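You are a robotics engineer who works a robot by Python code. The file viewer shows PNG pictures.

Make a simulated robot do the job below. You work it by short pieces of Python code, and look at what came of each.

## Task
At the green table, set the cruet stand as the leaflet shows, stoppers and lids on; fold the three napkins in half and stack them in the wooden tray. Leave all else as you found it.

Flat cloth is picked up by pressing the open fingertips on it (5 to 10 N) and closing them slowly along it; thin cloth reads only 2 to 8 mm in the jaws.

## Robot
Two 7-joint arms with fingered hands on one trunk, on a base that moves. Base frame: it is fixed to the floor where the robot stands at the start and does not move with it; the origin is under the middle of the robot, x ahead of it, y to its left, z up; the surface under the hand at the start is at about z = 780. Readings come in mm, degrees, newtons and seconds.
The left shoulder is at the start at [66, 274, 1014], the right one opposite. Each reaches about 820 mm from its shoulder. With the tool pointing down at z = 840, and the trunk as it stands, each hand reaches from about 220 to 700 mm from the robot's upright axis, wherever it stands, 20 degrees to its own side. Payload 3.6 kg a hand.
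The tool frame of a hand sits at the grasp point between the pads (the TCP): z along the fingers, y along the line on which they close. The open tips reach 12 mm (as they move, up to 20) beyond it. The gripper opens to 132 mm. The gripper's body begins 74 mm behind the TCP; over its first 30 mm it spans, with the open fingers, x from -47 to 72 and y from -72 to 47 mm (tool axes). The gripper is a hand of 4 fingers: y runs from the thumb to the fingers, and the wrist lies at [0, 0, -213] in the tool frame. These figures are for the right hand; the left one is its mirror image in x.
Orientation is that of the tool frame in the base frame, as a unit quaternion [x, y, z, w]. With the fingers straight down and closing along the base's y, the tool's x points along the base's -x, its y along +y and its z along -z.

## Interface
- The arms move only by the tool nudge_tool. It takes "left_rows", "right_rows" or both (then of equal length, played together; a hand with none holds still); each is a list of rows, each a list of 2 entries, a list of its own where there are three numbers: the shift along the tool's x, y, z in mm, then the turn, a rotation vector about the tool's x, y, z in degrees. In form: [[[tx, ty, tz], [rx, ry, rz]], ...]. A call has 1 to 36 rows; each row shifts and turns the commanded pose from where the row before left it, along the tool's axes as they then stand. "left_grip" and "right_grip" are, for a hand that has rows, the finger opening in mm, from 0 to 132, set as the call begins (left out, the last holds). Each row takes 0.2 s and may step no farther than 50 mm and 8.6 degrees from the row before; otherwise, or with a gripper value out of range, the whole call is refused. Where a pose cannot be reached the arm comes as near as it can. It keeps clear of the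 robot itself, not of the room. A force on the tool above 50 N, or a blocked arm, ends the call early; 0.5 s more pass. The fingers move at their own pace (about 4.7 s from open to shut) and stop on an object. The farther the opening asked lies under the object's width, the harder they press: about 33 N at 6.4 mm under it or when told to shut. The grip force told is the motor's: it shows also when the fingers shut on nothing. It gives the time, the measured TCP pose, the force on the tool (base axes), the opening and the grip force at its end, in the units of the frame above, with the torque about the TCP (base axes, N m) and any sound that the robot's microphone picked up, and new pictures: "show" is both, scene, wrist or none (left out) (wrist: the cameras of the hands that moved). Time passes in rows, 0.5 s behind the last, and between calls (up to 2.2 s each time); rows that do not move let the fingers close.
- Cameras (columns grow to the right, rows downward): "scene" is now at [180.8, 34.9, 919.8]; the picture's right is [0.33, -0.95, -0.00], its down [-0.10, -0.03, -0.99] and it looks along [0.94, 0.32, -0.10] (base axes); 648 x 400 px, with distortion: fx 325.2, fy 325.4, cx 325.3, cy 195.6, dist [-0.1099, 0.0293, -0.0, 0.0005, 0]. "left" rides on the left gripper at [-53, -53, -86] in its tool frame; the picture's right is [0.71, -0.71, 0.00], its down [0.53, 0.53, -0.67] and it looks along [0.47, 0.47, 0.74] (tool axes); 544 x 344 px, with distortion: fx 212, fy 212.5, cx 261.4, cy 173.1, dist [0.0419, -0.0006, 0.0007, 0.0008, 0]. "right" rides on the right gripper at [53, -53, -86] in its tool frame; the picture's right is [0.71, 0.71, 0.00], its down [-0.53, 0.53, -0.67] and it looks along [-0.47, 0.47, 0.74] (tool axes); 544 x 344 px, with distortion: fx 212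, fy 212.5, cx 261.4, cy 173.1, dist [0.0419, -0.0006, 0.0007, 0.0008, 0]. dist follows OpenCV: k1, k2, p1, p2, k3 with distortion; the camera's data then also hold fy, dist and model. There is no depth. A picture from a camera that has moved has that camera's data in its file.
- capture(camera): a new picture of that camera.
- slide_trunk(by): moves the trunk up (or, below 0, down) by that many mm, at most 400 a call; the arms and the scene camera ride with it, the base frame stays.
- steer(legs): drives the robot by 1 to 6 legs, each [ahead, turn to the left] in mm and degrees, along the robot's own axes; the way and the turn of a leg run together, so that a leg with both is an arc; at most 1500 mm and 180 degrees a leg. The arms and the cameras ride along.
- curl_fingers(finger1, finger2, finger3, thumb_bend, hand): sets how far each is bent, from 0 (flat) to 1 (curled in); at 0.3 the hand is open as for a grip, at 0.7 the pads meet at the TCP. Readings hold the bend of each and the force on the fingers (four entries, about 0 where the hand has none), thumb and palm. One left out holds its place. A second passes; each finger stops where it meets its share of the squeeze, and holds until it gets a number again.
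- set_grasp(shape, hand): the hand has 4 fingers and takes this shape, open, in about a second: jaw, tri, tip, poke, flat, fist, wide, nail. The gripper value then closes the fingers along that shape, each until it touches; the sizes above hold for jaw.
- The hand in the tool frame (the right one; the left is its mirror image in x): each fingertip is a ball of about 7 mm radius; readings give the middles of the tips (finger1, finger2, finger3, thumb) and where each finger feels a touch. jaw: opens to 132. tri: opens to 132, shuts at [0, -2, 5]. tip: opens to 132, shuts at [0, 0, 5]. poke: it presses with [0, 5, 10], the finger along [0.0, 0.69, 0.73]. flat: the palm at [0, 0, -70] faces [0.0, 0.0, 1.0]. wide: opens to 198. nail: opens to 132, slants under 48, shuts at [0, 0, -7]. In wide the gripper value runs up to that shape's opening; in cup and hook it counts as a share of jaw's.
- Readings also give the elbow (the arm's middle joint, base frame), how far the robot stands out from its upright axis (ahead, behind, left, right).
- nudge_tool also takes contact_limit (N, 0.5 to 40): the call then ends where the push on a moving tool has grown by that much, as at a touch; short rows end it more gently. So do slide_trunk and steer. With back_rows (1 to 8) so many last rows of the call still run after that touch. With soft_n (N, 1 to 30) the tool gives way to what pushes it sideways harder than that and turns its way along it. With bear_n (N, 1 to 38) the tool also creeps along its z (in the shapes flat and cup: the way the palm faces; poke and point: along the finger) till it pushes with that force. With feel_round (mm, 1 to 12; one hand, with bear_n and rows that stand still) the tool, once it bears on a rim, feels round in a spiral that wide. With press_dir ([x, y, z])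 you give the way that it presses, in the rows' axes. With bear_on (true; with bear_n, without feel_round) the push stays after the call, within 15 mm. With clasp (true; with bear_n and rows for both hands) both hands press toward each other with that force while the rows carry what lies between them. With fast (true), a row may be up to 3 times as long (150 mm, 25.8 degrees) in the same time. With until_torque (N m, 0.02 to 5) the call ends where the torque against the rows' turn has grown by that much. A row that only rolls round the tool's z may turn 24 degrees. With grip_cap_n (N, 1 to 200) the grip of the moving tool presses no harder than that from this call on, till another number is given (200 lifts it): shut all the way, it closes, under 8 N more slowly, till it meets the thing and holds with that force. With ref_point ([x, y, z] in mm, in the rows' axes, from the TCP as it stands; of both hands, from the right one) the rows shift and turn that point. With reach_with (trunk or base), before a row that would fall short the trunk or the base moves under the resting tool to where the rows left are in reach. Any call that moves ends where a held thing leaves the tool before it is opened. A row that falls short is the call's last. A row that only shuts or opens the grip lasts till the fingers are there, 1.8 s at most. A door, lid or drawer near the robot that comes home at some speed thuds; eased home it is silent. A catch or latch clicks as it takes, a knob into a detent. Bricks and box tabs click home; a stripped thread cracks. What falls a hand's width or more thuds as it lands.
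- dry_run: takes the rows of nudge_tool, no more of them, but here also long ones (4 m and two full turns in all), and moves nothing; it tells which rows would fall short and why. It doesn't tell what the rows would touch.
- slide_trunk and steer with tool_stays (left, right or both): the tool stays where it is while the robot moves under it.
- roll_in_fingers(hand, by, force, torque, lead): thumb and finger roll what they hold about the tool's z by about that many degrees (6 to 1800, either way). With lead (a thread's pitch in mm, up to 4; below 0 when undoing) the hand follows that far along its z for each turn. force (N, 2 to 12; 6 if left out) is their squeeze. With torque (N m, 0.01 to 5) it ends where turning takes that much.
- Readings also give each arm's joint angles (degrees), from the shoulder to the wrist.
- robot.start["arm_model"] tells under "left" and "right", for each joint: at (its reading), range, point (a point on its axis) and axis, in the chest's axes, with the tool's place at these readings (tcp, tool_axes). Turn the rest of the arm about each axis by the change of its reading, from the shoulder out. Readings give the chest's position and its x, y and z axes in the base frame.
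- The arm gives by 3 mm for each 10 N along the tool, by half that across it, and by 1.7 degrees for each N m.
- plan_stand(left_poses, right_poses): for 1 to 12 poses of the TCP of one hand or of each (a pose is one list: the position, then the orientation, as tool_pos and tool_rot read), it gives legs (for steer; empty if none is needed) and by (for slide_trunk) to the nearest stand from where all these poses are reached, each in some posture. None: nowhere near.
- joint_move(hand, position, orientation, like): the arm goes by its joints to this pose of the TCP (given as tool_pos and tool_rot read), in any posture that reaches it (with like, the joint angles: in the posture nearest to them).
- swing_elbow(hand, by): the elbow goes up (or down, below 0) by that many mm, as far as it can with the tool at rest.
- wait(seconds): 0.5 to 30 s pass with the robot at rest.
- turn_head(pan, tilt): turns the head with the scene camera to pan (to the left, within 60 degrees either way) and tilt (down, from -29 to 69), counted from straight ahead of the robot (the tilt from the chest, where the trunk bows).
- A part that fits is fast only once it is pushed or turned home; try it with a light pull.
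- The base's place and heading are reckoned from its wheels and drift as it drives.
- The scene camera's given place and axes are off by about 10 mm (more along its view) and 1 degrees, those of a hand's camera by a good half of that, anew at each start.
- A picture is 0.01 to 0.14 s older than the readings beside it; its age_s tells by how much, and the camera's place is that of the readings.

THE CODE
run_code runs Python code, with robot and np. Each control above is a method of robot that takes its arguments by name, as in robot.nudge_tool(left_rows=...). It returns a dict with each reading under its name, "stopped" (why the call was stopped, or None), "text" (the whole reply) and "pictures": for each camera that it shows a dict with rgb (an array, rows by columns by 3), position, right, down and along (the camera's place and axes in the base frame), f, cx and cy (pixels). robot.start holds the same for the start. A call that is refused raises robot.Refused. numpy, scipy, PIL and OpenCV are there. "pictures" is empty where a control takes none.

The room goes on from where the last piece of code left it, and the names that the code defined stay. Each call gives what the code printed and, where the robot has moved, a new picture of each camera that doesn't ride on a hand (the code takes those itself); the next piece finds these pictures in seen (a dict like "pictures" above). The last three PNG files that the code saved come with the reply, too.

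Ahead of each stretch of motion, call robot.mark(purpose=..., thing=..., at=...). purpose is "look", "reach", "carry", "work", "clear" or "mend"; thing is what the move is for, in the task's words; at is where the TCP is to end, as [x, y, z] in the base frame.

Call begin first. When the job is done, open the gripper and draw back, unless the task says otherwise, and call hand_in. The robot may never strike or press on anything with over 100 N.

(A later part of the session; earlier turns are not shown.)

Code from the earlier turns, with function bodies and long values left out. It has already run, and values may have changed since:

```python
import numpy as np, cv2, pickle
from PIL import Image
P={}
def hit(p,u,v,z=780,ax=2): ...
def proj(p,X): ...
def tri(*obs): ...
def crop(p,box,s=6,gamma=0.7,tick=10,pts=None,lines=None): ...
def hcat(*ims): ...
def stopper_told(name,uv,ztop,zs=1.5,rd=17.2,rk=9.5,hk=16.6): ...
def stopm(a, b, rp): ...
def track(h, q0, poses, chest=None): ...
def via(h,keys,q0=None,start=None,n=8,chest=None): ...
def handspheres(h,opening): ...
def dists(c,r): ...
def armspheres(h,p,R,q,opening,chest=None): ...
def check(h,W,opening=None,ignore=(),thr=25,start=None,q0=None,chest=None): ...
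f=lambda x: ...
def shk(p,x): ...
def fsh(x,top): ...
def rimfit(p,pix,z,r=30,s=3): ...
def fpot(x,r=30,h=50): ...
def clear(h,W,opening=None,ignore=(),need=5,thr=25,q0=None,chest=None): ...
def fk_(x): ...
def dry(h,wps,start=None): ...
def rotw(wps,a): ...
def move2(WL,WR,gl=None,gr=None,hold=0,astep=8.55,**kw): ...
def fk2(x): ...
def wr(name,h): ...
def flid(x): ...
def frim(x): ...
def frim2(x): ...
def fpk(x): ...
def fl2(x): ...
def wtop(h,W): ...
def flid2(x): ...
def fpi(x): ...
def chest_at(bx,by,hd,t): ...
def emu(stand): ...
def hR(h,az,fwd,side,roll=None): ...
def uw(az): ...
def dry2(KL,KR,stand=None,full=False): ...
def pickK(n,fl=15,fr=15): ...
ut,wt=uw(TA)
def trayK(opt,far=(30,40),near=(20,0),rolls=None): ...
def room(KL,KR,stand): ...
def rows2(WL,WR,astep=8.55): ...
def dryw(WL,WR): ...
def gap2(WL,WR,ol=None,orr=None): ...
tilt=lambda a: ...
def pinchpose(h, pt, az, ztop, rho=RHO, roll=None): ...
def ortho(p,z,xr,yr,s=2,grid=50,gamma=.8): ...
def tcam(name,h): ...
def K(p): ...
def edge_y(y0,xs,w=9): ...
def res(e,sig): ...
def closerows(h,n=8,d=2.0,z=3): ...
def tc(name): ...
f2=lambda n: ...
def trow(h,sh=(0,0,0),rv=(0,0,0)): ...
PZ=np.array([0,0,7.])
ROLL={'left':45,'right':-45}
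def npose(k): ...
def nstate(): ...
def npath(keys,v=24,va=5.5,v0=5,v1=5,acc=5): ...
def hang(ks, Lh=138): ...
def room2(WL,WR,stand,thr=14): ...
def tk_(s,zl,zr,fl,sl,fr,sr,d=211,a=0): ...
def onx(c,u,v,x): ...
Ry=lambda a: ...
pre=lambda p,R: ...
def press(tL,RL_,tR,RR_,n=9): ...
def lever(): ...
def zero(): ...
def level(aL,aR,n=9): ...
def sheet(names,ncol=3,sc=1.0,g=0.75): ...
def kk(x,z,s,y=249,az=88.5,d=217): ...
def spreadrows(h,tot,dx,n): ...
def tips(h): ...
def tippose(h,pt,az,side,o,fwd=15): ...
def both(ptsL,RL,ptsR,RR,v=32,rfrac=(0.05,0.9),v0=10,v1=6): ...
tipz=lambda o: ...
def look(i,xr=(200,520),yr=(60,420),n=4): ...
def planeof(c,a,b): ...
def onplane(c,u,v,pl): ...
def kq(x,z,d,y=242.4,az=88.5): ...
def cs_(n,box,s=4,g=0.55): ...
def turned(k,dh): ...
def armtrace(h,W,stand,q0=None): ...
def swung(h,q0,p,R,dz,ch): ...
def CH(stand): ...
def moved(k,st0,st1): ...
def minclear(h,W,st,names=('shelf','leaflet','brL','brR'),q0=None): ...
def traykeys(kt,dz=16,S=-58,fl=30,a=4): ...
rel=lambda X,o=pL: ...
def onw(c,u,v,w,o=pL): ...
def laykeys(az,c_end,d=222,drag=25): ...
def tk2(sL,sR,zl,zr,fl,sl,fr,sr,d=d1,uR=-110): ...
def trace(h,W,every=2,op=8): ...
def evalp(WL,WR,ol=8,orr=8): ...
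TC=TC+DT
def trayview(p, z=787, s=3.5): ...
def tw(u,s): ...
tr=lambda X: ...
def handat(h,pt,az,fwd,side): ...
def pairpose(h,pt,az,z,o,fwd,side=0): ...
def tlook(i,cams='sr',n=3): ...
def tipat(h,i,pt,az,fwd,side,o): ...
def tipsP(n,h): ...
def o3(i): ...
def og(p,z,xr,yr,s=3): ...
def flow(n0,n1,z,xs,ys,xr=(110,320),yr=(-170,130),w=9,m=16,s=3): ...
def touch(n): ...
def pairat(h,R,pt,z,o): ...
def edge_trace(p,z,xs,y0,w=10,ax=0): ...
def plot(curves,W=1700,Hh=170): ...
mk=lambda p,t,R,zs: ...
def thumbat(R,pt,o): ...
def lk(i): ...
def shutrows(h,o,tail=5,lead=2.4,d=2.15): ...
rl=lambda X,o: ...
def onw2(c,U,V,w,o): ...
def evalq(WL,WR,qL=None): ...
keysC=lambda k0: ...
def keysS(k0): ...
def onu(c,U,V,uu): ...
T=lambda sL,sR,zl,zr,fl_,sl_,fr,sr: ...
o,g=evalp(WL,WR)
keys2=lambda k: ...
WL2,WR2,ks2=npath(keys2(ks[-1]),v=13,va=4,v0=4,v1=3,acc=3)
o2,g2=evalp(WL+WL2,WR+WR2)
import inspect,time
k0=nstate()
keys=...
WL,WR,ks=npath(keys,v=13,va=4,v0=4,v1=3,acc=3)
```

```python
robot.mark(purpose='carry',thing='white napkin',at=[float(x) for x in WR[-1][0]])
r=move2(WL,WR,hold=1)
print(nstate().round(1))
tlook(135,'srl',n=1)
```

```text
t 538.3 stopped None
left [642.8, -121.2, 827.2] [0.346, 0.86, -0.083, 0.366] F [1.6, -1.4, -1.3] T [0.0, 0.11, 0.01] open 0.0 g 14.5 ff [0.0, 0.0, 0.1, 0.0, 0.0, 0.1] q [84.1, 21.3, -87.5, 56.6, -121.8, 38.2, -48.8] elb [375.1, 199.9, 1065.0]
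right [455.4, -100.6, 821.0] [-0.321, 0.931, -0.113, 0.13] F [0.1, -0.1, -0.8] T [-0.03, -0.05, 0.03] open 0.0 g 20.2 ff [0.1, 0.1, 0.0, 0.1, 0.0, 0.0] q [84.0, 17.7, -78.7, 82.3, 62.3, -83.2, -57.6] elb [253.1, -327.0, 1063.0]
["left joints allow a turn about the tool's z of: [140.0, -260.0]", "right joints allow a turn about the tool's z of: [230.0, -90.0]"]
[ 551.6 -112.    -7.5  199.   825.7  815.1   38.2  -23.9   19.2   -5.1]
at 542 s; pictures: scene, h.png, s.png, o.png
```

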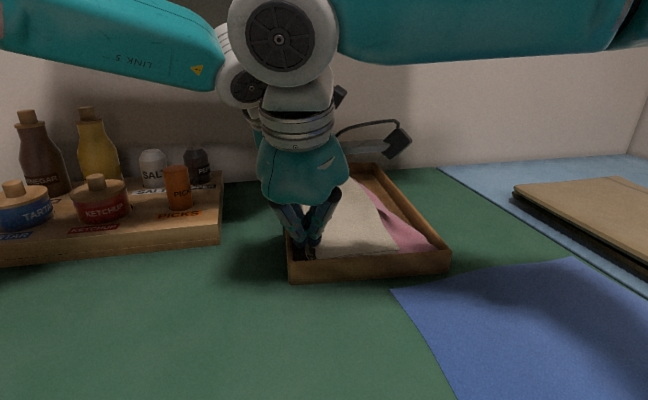

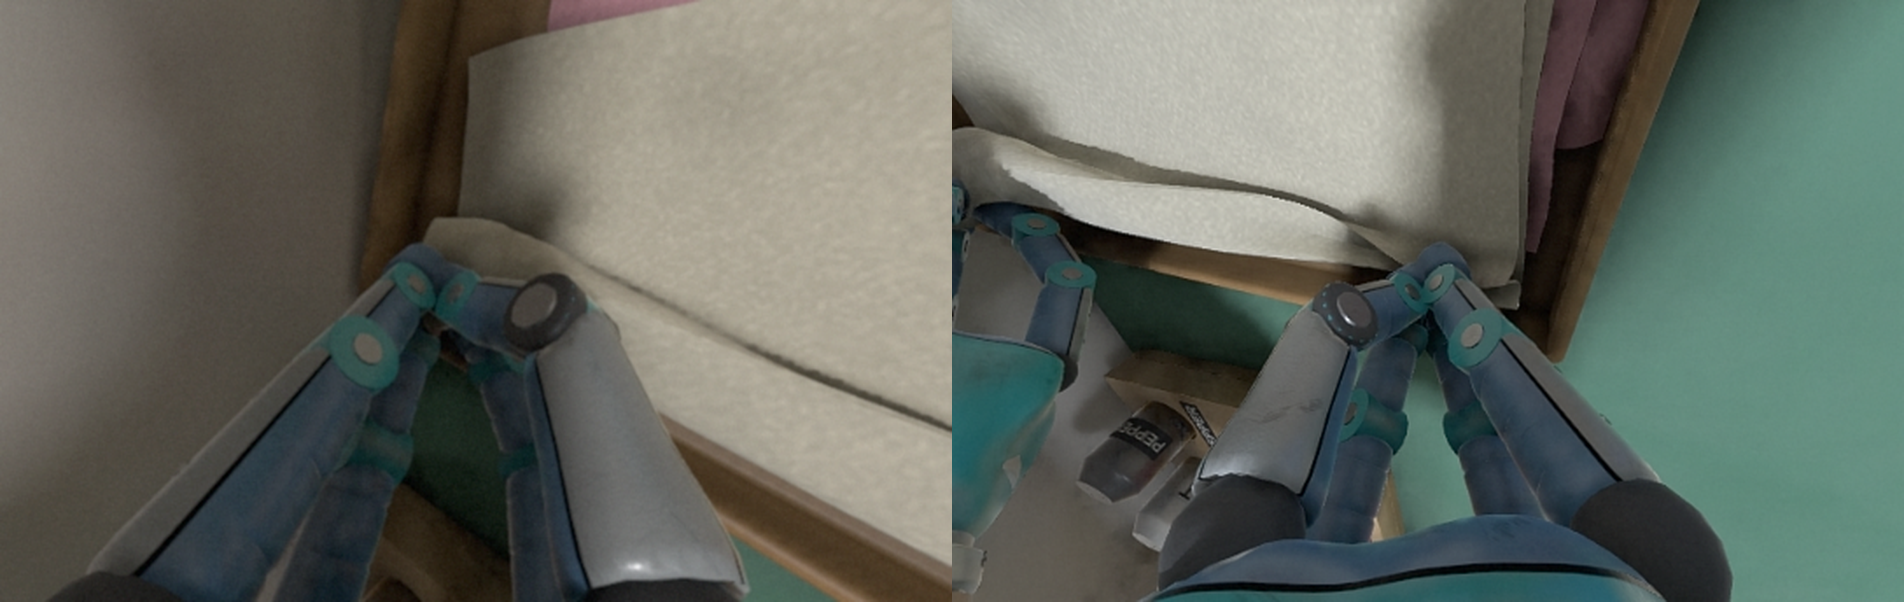

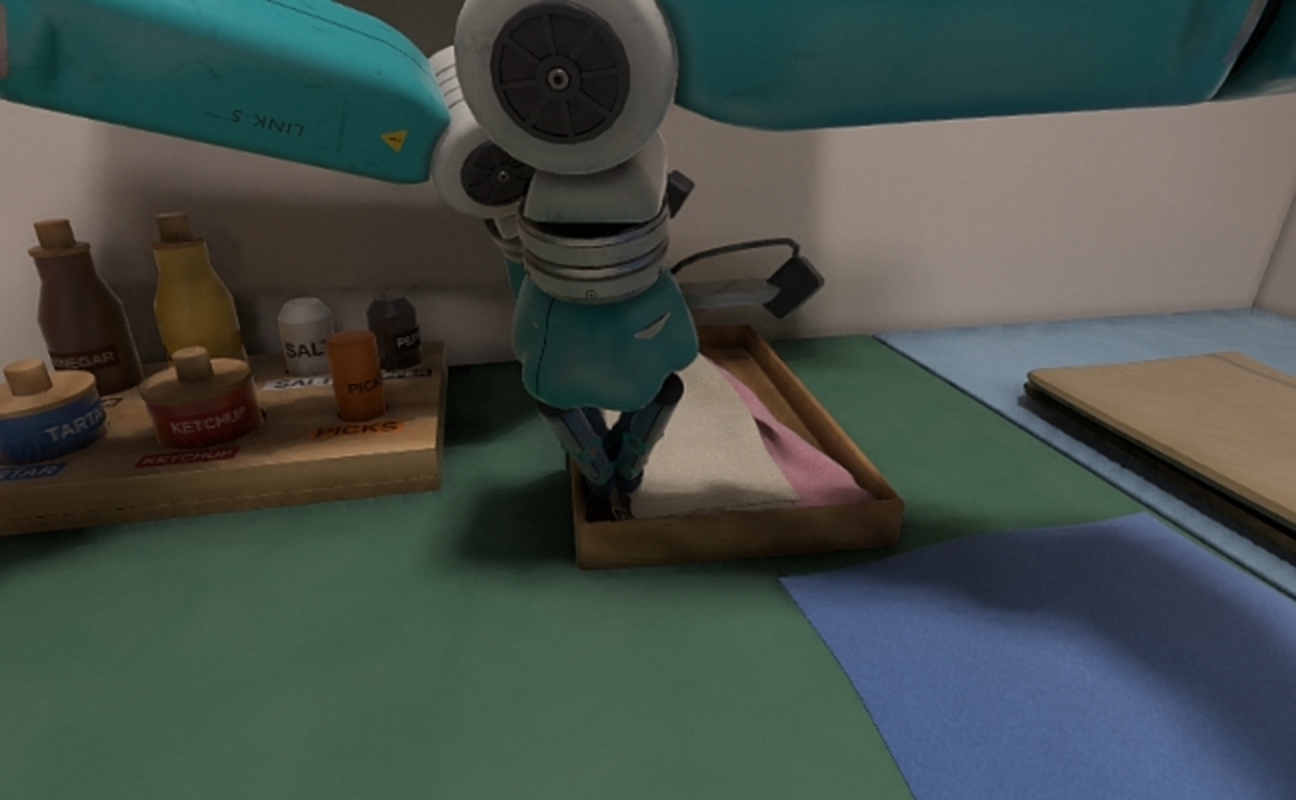

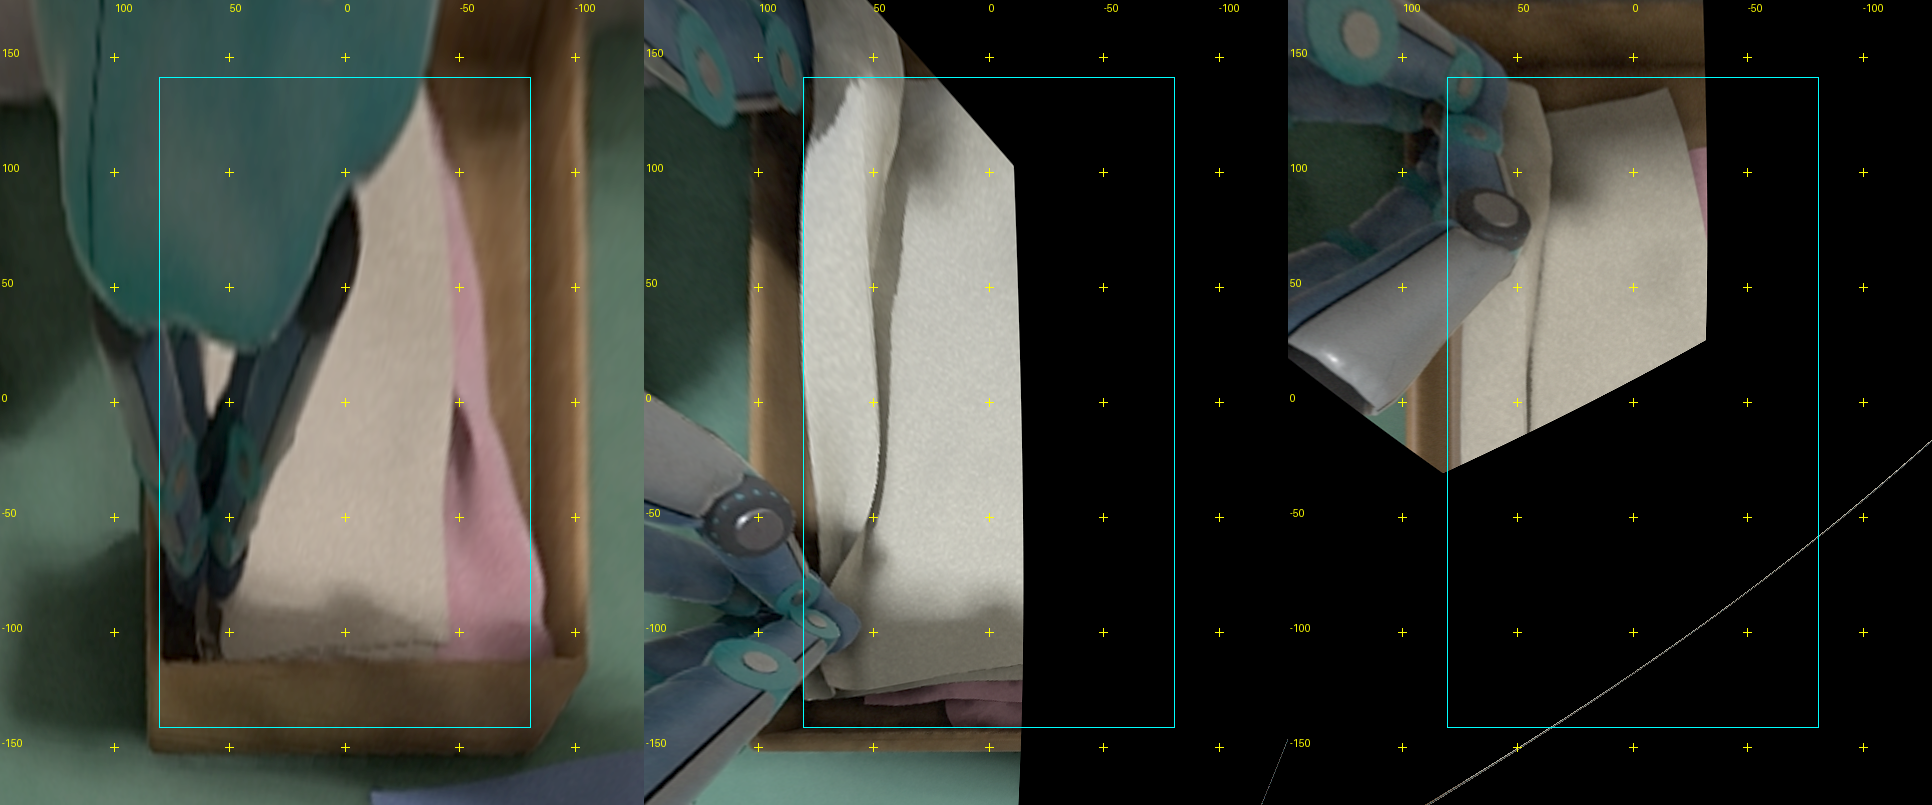

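```python
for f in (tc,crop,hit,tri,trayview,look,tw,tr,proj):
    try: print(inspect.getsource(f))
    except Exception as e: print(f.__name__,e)
for n in ('l135','r135'):
    c=tc(n);print(n,np.round(c['position'],1), 'u,s',((np.array(c['position'][:2])-TC)@ut).round(1),((np.array(c['position'][:2])-TC)@wt).round(1))
look(136,None,3)
from PIL import Image
Image.fromarray(P['r136']['rgb']).resize((544*3,344*3),Image.LANCZOS).save('a.png')
Image.fromarray(P['l136']['rgb']).resize((544*3,344*3),Image.LANCZOS).save('b.png')
Image.fromarray(P['s136']['rgb'][140:300,250:470]).resize((220*6,160*6),Image.LANCZOS).save('c.png')
```

```text
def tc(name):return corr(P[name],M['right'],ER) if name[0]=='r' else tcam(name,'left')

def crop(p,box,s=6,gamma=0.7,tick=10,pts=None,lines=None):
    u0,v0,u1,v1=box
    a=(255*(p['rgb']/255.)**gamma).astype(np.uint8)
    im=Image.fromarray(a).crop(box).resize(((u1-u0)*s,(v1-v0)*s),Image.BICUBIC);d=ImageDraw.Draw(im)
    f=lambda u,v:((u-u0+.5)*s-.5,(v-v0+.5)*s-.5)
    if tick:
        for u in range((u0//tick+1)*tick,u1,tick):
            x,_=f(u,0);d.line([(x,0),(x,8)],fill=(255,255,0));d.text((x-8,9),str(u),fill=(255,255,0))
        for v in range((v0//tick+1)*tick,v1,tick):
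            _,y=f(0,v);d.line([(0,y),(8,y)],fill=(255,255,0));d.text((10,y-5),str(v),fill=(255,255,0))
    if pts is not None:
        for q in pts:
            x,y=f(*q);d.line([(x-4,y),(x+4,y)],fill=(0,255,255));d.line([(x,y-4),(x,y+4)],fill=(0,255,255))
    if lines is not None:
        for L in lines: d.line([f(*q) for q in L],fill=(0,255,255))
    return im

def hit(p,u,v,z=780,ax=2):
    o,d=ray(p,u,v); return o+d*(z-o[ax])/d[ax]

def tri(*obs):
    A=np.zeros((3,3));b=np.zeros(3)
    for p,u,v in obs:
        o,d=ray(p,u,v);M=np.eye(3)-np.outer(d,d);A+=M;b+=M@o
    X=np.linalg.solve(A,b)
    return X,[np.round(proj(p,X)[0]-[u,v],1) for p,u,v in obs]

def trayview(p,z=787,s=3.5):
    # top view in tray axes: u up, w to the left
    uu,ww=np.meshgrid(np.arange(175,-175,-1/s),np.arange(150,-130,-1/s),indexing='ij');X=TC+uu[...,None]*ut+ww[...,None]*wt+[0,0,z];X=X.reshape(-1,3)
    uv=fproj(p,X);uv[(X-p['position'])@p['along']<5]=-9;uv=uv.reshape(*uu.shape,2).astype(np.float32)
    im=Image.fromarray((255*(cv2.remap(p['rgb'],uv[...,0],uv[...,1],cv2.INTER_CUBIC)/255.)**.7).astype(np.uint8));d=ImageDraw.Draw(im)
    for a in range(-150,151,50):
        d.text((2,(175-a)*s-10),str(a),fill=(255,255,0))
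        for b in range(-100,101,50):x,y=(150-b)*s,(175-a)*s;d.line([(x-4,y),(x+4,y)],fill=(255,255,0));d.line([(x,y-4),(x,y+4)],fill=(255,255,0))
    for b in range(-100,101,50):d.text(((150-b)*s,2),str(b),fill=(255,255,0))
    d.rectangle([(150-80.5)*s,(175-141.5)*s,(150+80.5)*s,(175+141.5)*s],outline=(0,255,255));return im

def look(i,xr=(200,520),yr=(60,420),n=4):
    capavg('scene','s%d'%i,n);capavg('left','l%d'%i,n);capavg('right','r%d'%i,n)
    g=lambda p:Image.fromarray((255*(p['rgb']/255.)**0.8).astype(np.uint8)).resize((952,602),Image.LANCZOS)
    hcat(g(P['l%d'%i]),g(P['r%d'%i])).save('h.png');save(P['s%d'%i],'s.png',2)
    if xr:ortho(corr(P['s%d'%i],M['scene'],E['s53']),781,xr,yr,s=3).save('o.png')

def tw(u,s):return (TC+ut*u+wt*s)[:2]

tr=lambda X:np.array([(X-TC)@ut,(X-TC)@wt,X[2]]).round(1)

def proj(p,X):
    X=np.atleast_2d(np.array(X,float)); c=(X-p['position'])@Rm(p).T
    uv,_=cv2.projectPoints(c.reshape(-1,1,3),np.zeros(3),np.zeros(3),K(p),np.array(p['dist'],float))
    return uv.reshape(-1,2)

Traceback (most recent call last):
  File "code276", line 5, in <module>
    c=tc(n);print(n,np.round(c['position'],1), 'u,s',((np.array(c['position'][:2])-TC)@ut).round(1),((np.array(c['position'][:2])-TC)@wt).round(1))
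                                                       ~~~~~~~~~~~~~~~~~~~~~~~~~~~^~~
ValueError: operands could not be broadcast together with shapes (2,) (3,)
at 542 s; pictures: none, as the robot has not moved
```

```python
look(136,None,3)
for n in ('l136','r136'):
    c=tc(n);print(n,tr(np.array(c['position'])))
crop(P['r136'],(0,0,400,230),s=4,tick=20).save('a.png')
crop(P['l136'],(200,0,544,300),s=4,tick=20).save('b.png')
crop(P['s136'],(270,150,470,290),s=8).save('c.png')
```

```text
l136 [ 42.9  15.9 912.7]
r136 [-125.5  -11.6  912.7]
at 548 s; pictures: a.png, b.png, c.png
```

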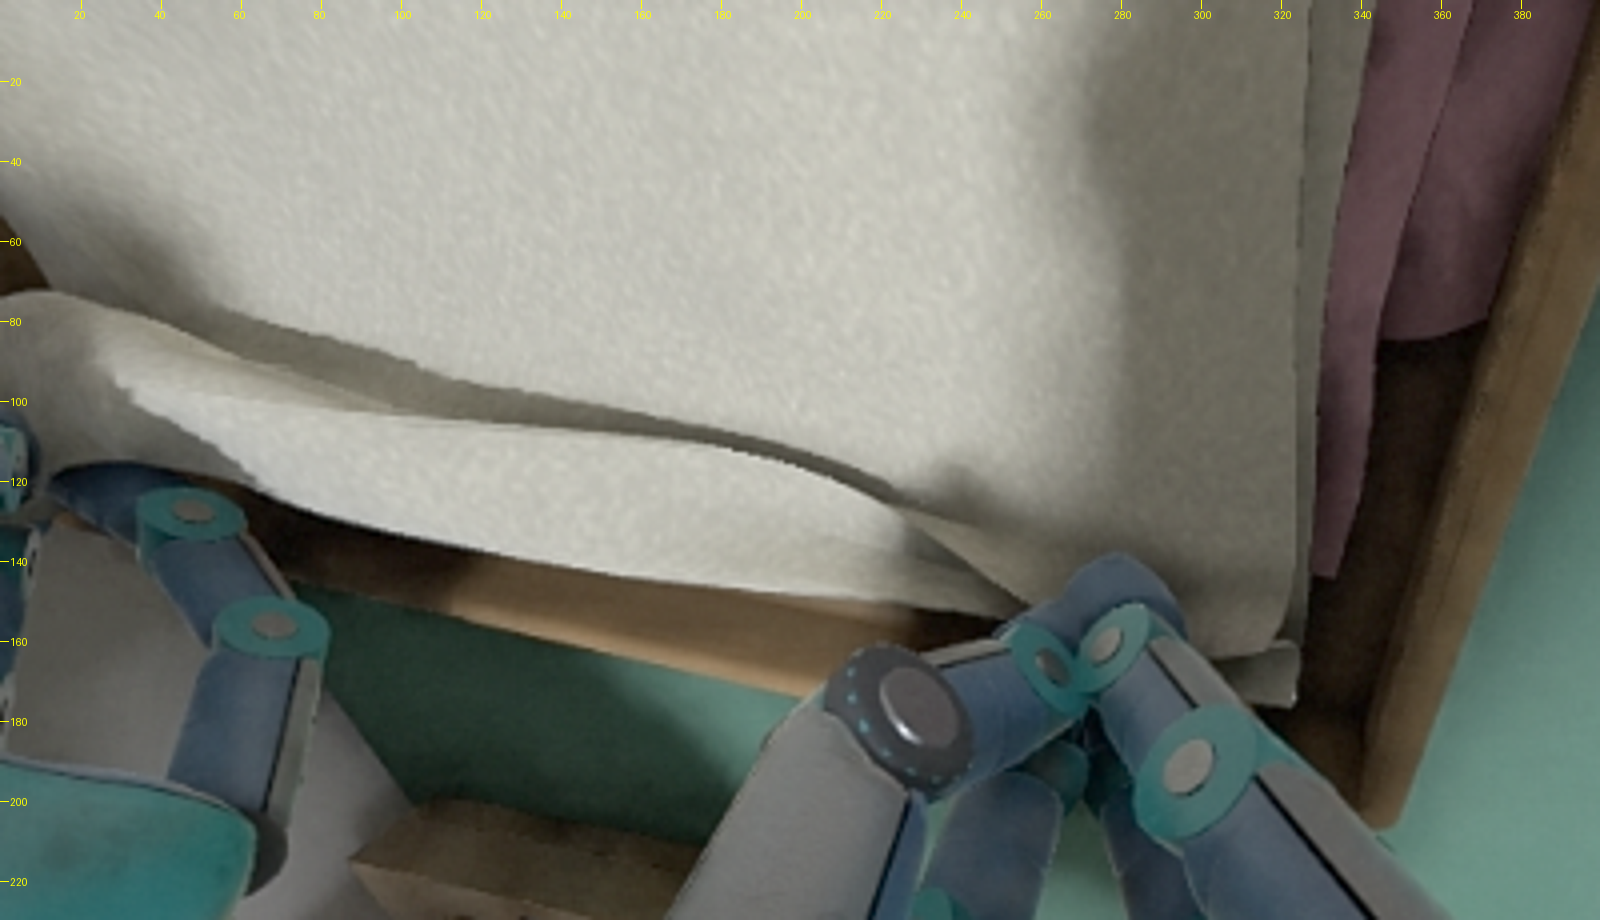

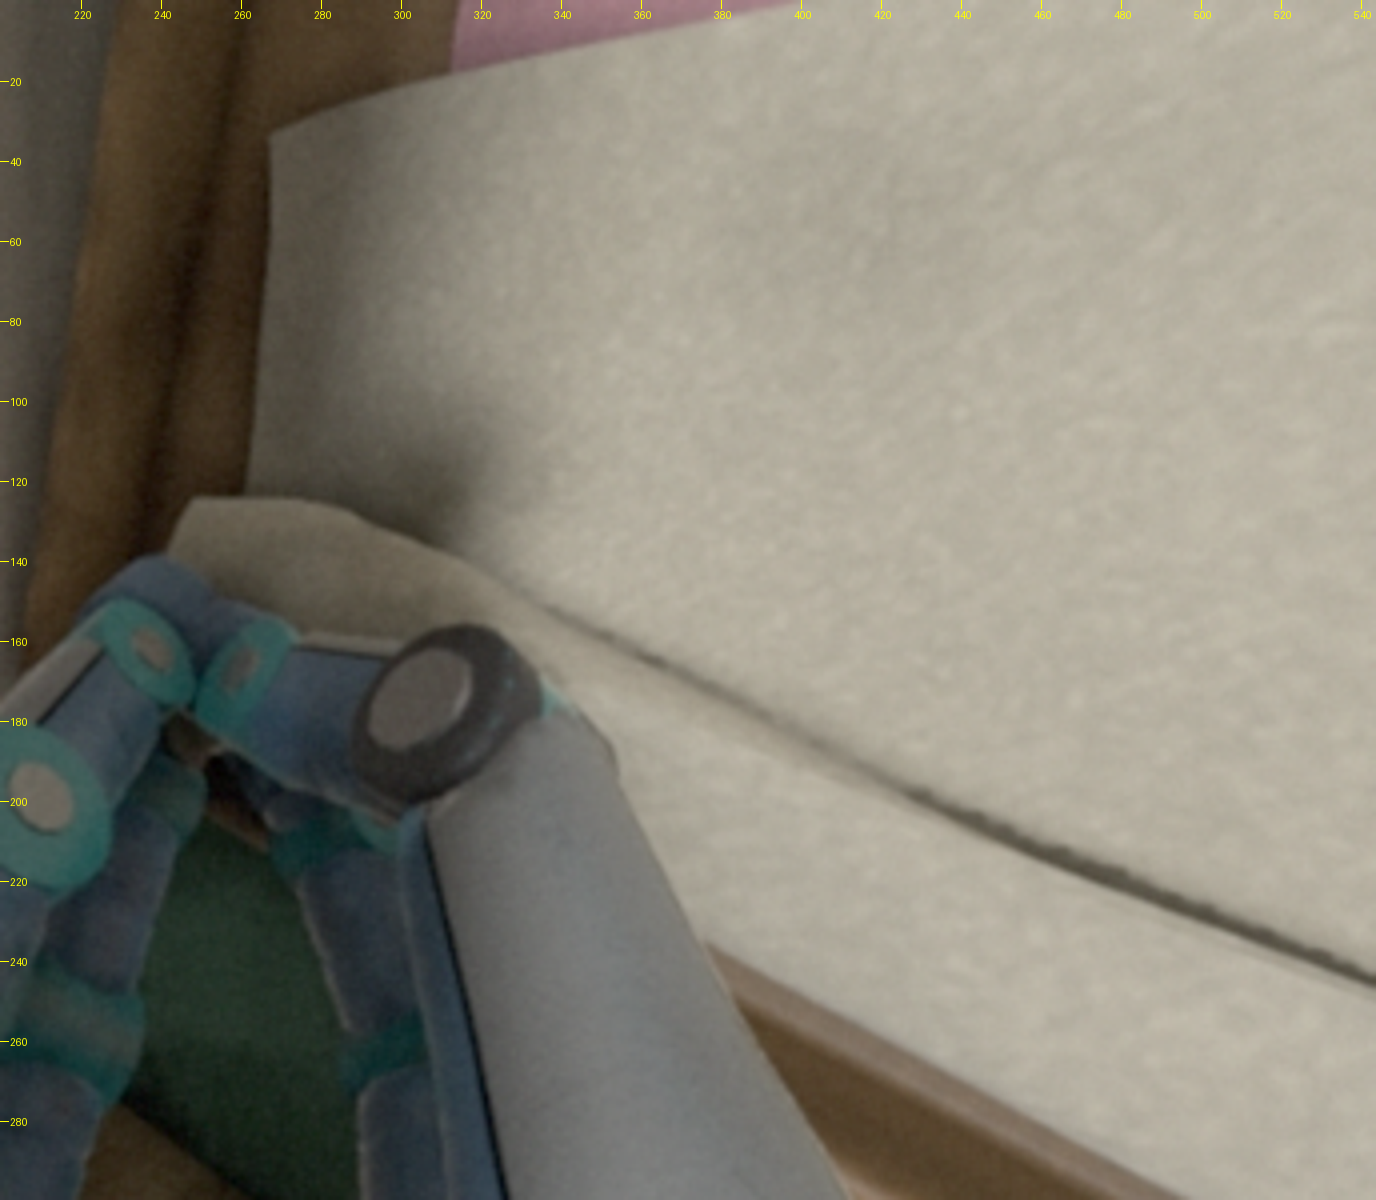

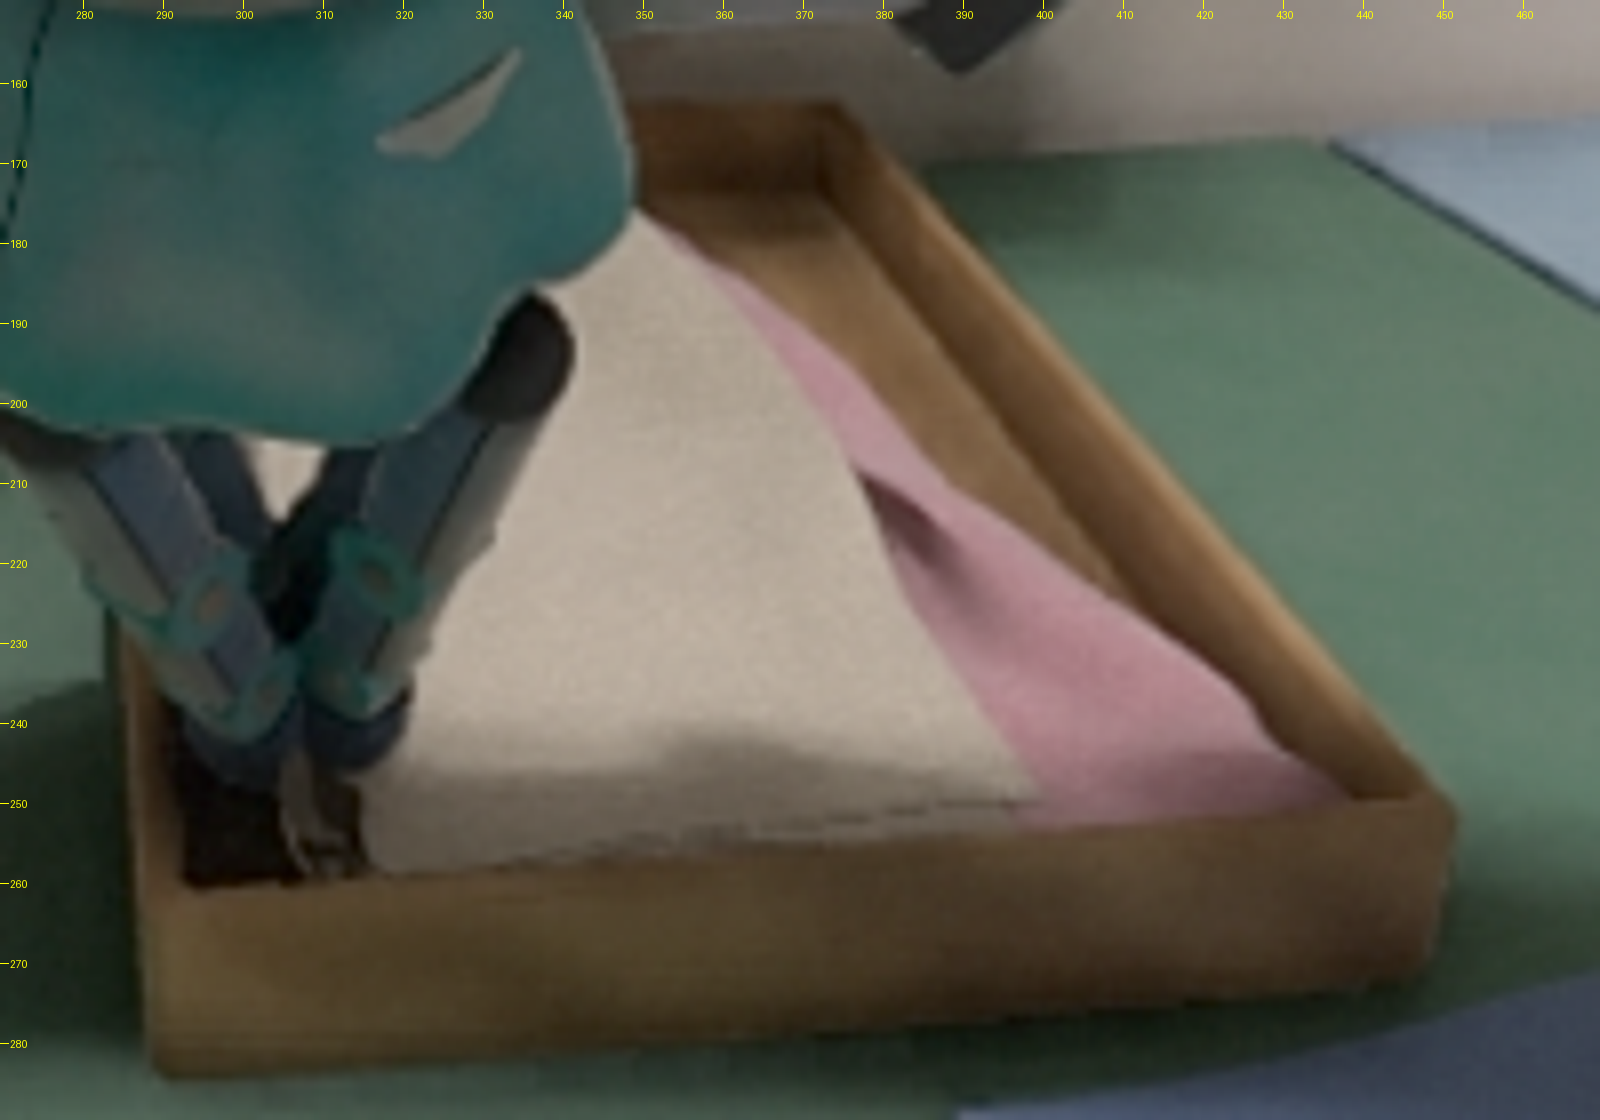

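```python
k0=nstate()
for sl in (-12,-18,-24):
    keys=[k0,T(75,63,825,816,38,sl,19,-4)]
    WL,WR,ks=npath(keys,v=8,va=3,v0=4,v1=3,acc=3)
    print(sl,len(WL),evalp(WL,WR,0,0),evalp(WL[-1:],WR[-1:],24,24))
print(tr(hit(tc('l136'),267,33,795)),tr(hit(tc('l136'),312,18,800)),tr(hit(tc('l136'),395,0,803)))
print(ROLL,PZ)
```

```text
-12 6 ({'l': ({'tray': (7, 'finger', 3)}, 'err', 0.0, 'j4', 52, 'j6', 39, 49), 'r': ({'tray': (6, 'finger', 5)}, 'err', 0.0, 'j4', 82, 'j6', 80, 82)}, (36, 'wrist', 'body', 5)) ({'l': ({'tray': (1, 'finger', 0)}, 'err', 0.0, 'j4', 52, 'j6', 49, 49), 'r': ({'tray': (0, 'finger', 0)}, 'err', 0.0, 'j4', 82, 'j6', 80, 80)}, (36, 'wrist', 'body', 0))
-18 4 ({'l': ({'tray': (6, 'finger', 1)}, 'err', 0.0, 'j4', 56, 'j6', 39, 44), 'r': ({'tray': (6, 'finger', 3)}, 'err', 0.0, 'j4', 82, 'j6', 80, 82)}, (39, 'wrist', 'body', 3)) ({'l': ({'tray': (0, 'finger', 0)}, 'err', 0.0, 'j4', 56, 'j6', 44, 44), 'r': ({'tray': (0, 'finger', 0)}, 'err', 0.0, 'j4', 82, 'j6', 80, 80)}, (39, 'wrist', 'body', 0))
-24 4 ({'l': ({'tray': (5, 'finger', 3)}, 'err', 0.0, 'j4', 56, 'j6', 38, 40), 'r': ({'tray': (6, 'finger', 3)}, 'err', 0.0, 'j4', 82, 'j6', 80, 82)}, (42, 'wrist', 'body', 0)) ({'l': ({'tray': (-2, 'finger', 0)}, 'err', 0.0, 'j4', 60, 'j6', 40, 40), 'r': ({'tray': (0, 'finger', 0)}, 'err', 0.0, 'j4', 82, 'j6', 80, 80)}, (44, 'wrist', 'body', 0))
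[131.3 -12.6 795. ] [102.8 -19.6 800. ] [ 68.5 -25.8 803. ]
{'left': 45, 'right': -45} [0. 0. 7.]
at 548 s; pictures: none, as the robot has not moved
```

```python
keys=[nstate(),T(75,62,828,818,38,-13,19,-4)]
WL,WR,ks=npath(keys,v=8,va=3.5,v0=4,v1=3,acc=3)
robot.mark(purpose='work',thing='white napkin',at=[float(x) for x in WL[-1][0]])
r=move2(WL,WR,hold=1)
print(nstate().round(1))
tlook(137,'srl',n=1)
```

```text
t 549.2 stopped None
left [645.4, -101.8, 830.5] [0.353, 0.872, 0.014, 0.339] F [1.8, -0.8, -1.1] T [0.0, 0.15, 0.0] open 0.0 g 15.2 ff [0.0, 0.0, 0.1, 0.1, 0.0, 0.1] q [87.6, 18.7, -90.4, 54.3, -120.4, 49.0, -50.3] elb [371.9, 180.9, 1078.0]
right [455.3, -96.4, 823.7] [-0.359, 0.918, -0.099, 0.134] F [0.0, 0.0, -0.2] T [-0.04, -0.03, 0.01] open 0.0 g 19.9 ff [0.1, 0.0, 0.0, 0.0, 0.0, 0.0] q [83.9, 18.7, -78.2, 83.3, 63.1, -81.4, -62.3] elb [251.9, -332.0, 1064.1]
["left joints allow a turn about the tool's z of: [130.0, -250.0]", "right joints allow a turn about the tool's z of: [240.0, -80.0]"]
[553.  -99.4  -2.8 200.4 828.6 817.8  37.7 -13.5  18.7  -4.2]
at 553 s; pictures: scene, h.png, s.png, o.png
```

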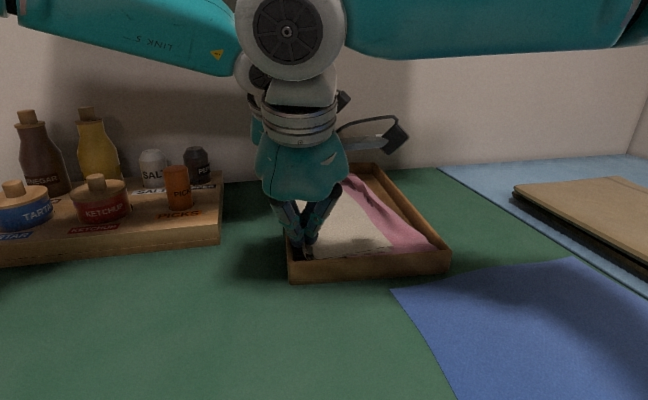

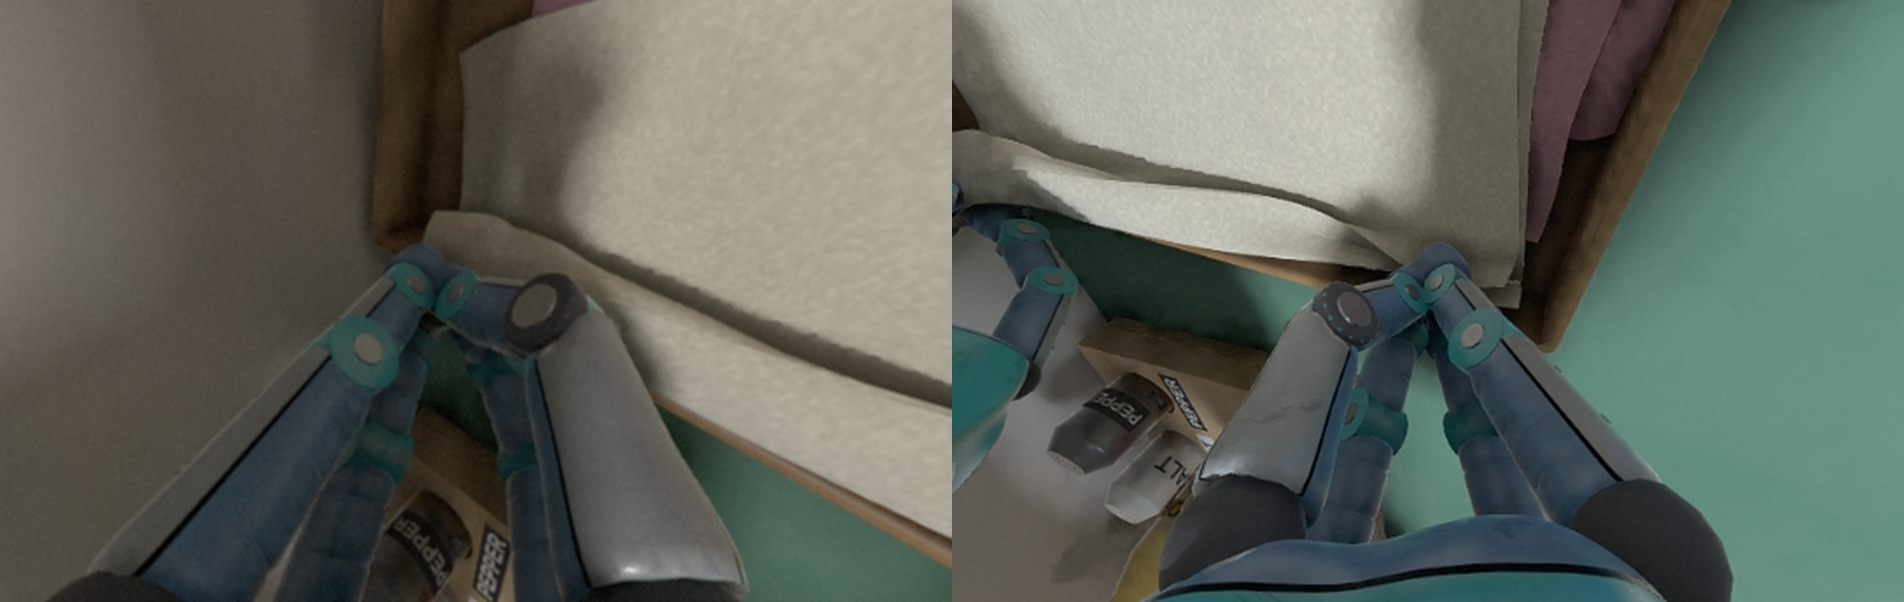

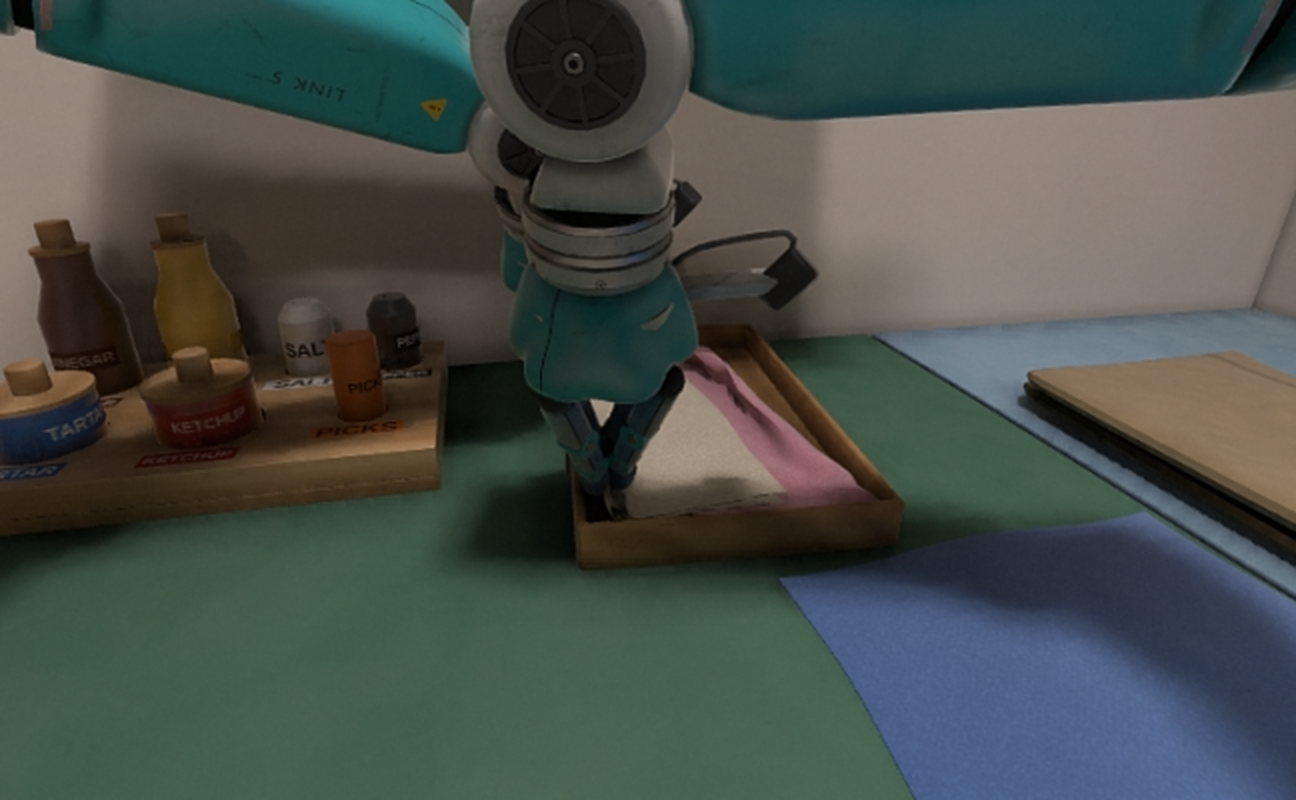

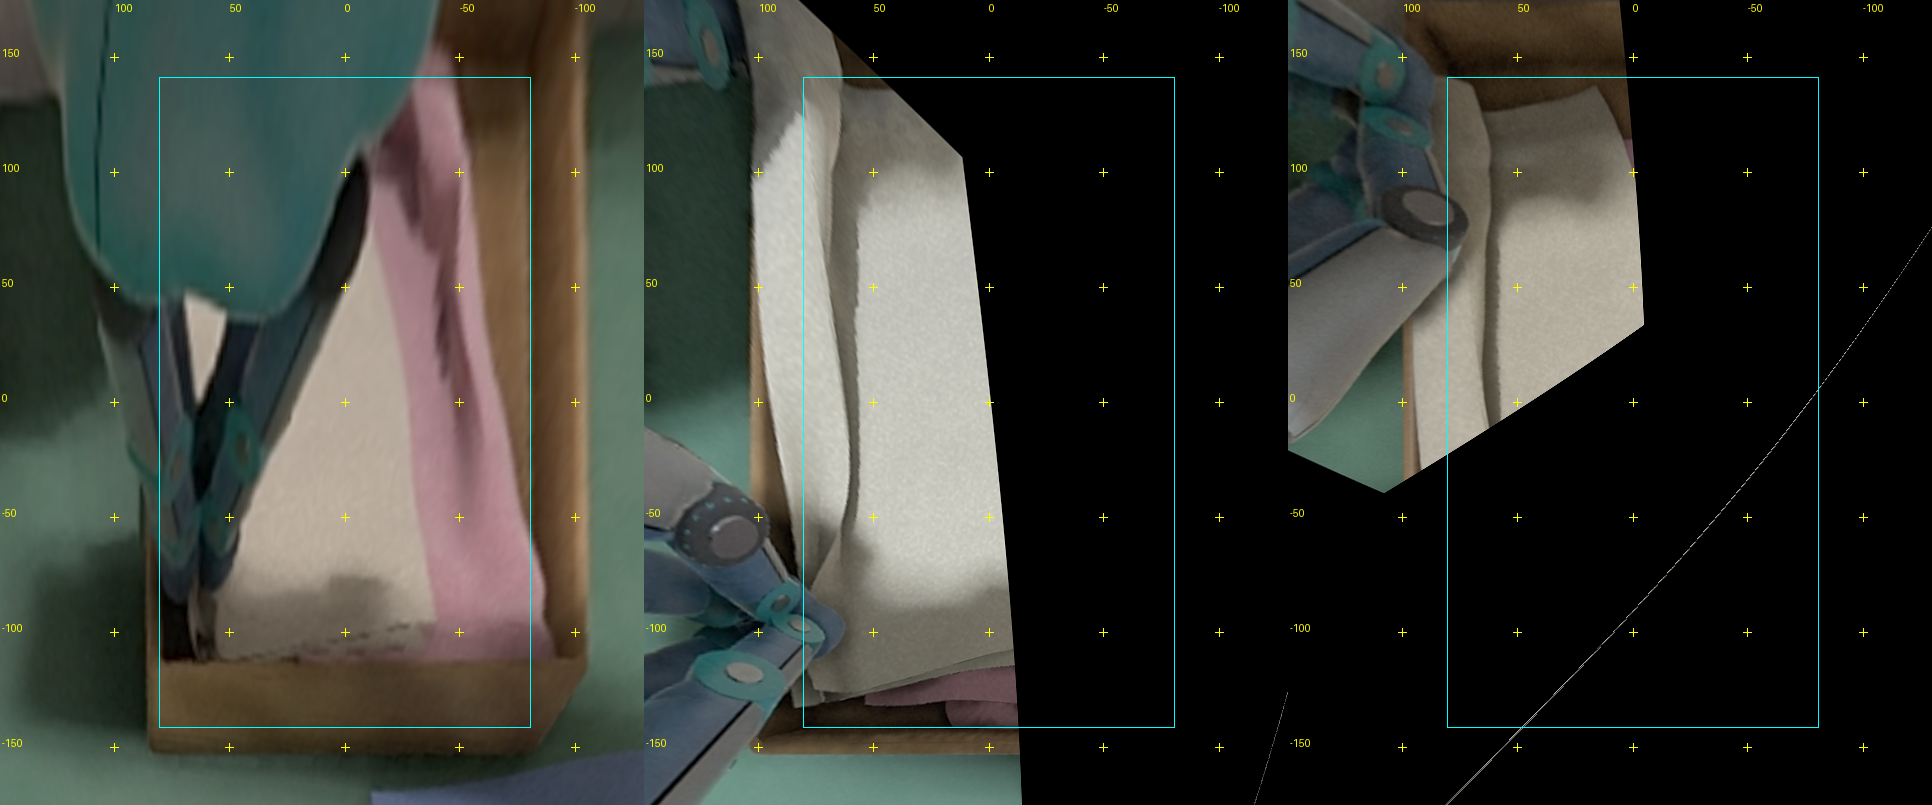

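```python
k0=nstate()
for end in (T(38,43,816,812,40,-48,19,-6),T(40,43,818,812,40,-50,19,-8),T(38,43,815,812,40,-44,19,-10)):
    keys=[k0,T(60,54,823,815,39,-33,19,-5),end]
    WL,WR,ks=npath(keys,v=8,va=4,v0=4,v1=3,acc=3)
    print(len(WL),evalp(WL,WR,0,0),'\n   ',evalp(WL[-1:],WR[-1:],22,22))
```

```text
10 ({'l': ({'tray': (-5, 'finger', 7), 'table': (13, 'finger', 9)}, 'err', 0.0, 'j4', 54, 'j6', 17, 47), 'r': ({'tray': (8, 'finger', 0)}, 'err', 0.0, 'j4', 82, 'j6', 81, 83)}, (38, 'wrist', 'body', 0)) 
    ({'l': ({'table': (9, 'finger', 0), 'tray': (-2, 'finger', 0)}, 'err', 0.0, 'j4', 57, 'j6', 20, 20), 'r': ({'table': (22, 'finger', 0), 'tray': (8, 'finger', 0)}, 'err', 0.0, 'j4', 83, 'j6', 83, 83)}, (51, 'wrist', 'body', 0))
11 ({'l': ({'tray': (-6, 'finger', 7), 'table': (15, 'finger', 10)}, 'err', 0.0, 'j4', 54, 'j6', 17, 47), 'r': ({'tray': (8, 'finger', 0)}, 'err', 0.0, 'j4', 82, 'j6', 81, 84)}, (38, 'wrist', 'body', 0)) 
    ({'l': ({'table': (11, 'finger', 0), 'tray': (-2, 'finger', 0)}, 'err', 0.0, 'j4', 58, 'j6', 19, 19), 'r': ({'table': (21, 'finger', 0), 'tray': (7, 'finger', 0)}, 'err', 0.0, 'j4', 82, 'j6', 84, 84)}, (52, 'wrist', 'body', 0))
9 ({'l': ({'tray': (-6, 'finger', 6), 'table': (14, 'finger', 8)}, 'err', 0.0, 'j4', 55, 'j6', 20, 47), 'r': ({'tray': (8, 'finger', 1)}, 'err', 0.0, 'j4', 80, 'j6', 81, 86)}, (38, 'wrist', 'body', 0)) 
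    ({'l': ({'table': (9, 'finger', 0), 'tray': (-1, 'finger', 0)}, 'err', 0.0, 'j4', 57, 'j6', 22, 22), 'r': ({'table': (21, 'finger', 0), 'tray': (7, 'finger', 0)}, 'err', 0.0, 'j4', 80, 'j6', 86, 86)}, (42, 'wrist', 'body', 0))
at 553 s; pictures: none, as the robot has not moved
```

```python
for s in (15,25,35):
  for fl_,sl_ in ((40,-24),(36,-35),(34,-45),(38,-45),(32,-52)):
    for z in (808,812,816,820,824,828,832):
        k=T(s,43,z,812,fl_,sl_,19,-6);a,b=npose(k)
        o,g=evalp([(*a,50)],[(*b,50)],0,0);o2,g2=evalp([(*a,50)],[(*b,50)],22,22)
        c=o['l'][0].get('tray',(22,))[0];c2=o2['l'][0].get('tray',(22,))[0];t=o2['l'][0].get('table',(22,))[0]
        if min(c,c2)>=3 and t>=16:print(s,fl_,sl_,'z',z,'tray',c,c2,'table',t,'gap',g[0],'err',o['l'][2],'j6',o['l'][6],o['l'][0].get('shelf'));break
```

```text
15 40 -24 z 816 tray 20 16 table 16 gap 33 err 0.0 j6 32 None
15 36 -35 z 820 tray 20 16 table 18 gap 57 err 0.1 j6 28 None
15 34 -45 z 820 tray 15 13 table 16 gap 74 err 0.1 j6 27 None
15 38 -45 z 824 tray 18 15 table 19 gap 59 err 0.1 j6 19 None
15 32 -52 z 824 tray 14 12 table 19 gap 88 err 0.1 j6 30 None
25 40 -24 z 816 tray 13 9 table 16 gap 33 err 0.0 j6 34 None
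25 36 -35 z 820 tray 12 8 table 18 gap 56 err 0.0 j6 27 None
25 34 -45 z 820 tray 11 9 table 16 gap 72 err 0.1 j6 24 None
25 38 -45 z 824 tray 13 11 table 19 gap 57 err 0.0 j6 17 None
25 32 -52 z 824 tray 10 8 table 19 gap 88 err 0.1 j6 26 None
35 40 -24 z 820 tray 8 3 table 20 gap 35 err 0.0 j6 36 None
35 36 -35 z 824 tray 8 3 table 22 gap 57 err 0.0 j6 28 None
35 34 -45 z 828 tray 8 4 table 22 gap 74 err 0.0 j6 21 None
35 38 -45 z 824 tray 6 3 table 19 gap 57 err 0.0 j6 20 None
35 32 -52 z 832 tray 9 5 table 22 gap 89 err 0.1 j6 22 None
at 553 s; pictures: none, as the robot has not moved
```

```python
keys=[nstate(),T(56,55,828,816,37,-25,19,-5),T(38,48,825,813,36,-35,19,-6),T(24,43,821,812,35,-42,19,-6)]
WL,WR,ks=npath(keys,v=8,va=4,v0=4,v1=3,acc=3)
e=evalp(WL,WR,0,0);print(len(WL),e)
assert e[0]['l'][0]['tray'][0]>=3
robot.mark(purpose='mend',thing='white napkin',at=[float(x) for x in WL[-1][0]])
r=move2(WL,WR,hold=1)
print(nstate().round(1))
tlook(138,'srl',n=1)
```

```text
9 ({'l': ({'tray': (6, 'finger', 5)}, 'err', 0.0, 'j4', 49, 'j6', 23, 47), 'r': ({'tray': (8, 'finger', 0)}, 'err', 0.0, 'j4', 82, 'j6', 81, 84)}, (39, 'wrist', 'body', 0))
t 555.9 stopped None
left [639.5, -150.2, 821.2] [0.329, 0.834, -0.247, 0.368] F [0.9, -2.3, -2.3] T [-0.02, -0.01, 0.05] open 0.0 g 14.8 ff [0.1, 0.1, 0.0, 0.0, 0.0, 0.0] q [77.4, 20.6, -79.5, 50.1, -100.5, 22.5, -71.9] elb [369.9, 208.1, 1030.1]
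right [453.1, -115.3, 818.1] [-0.288, 0.942, -0.123, 0.122] F [0.3, 0.3, 0.0] T [-0.06, 0.01, 0.02] open 0.0 g 20.2 ff [0.0, 0.1, 0.0, 0.0, 0.0, 0.1] q [84.3, 18.9, -79.8, 82.8, 63.1, -84.2, -54.1] elb [252.0, -332.0, 1065.2]
["left joints allow a turn about the tool's z of: [100.0, -280.0]", "right joints allow a turn about the tool's z of: [260.0, -120.0]"]
[ 548.3 -134.9  -12.1  199.9  820.4  812.2   35.3  -41.9   19.1   -5.8]
at 560 s; pictures: scene, h.png, s.png, o.png
```

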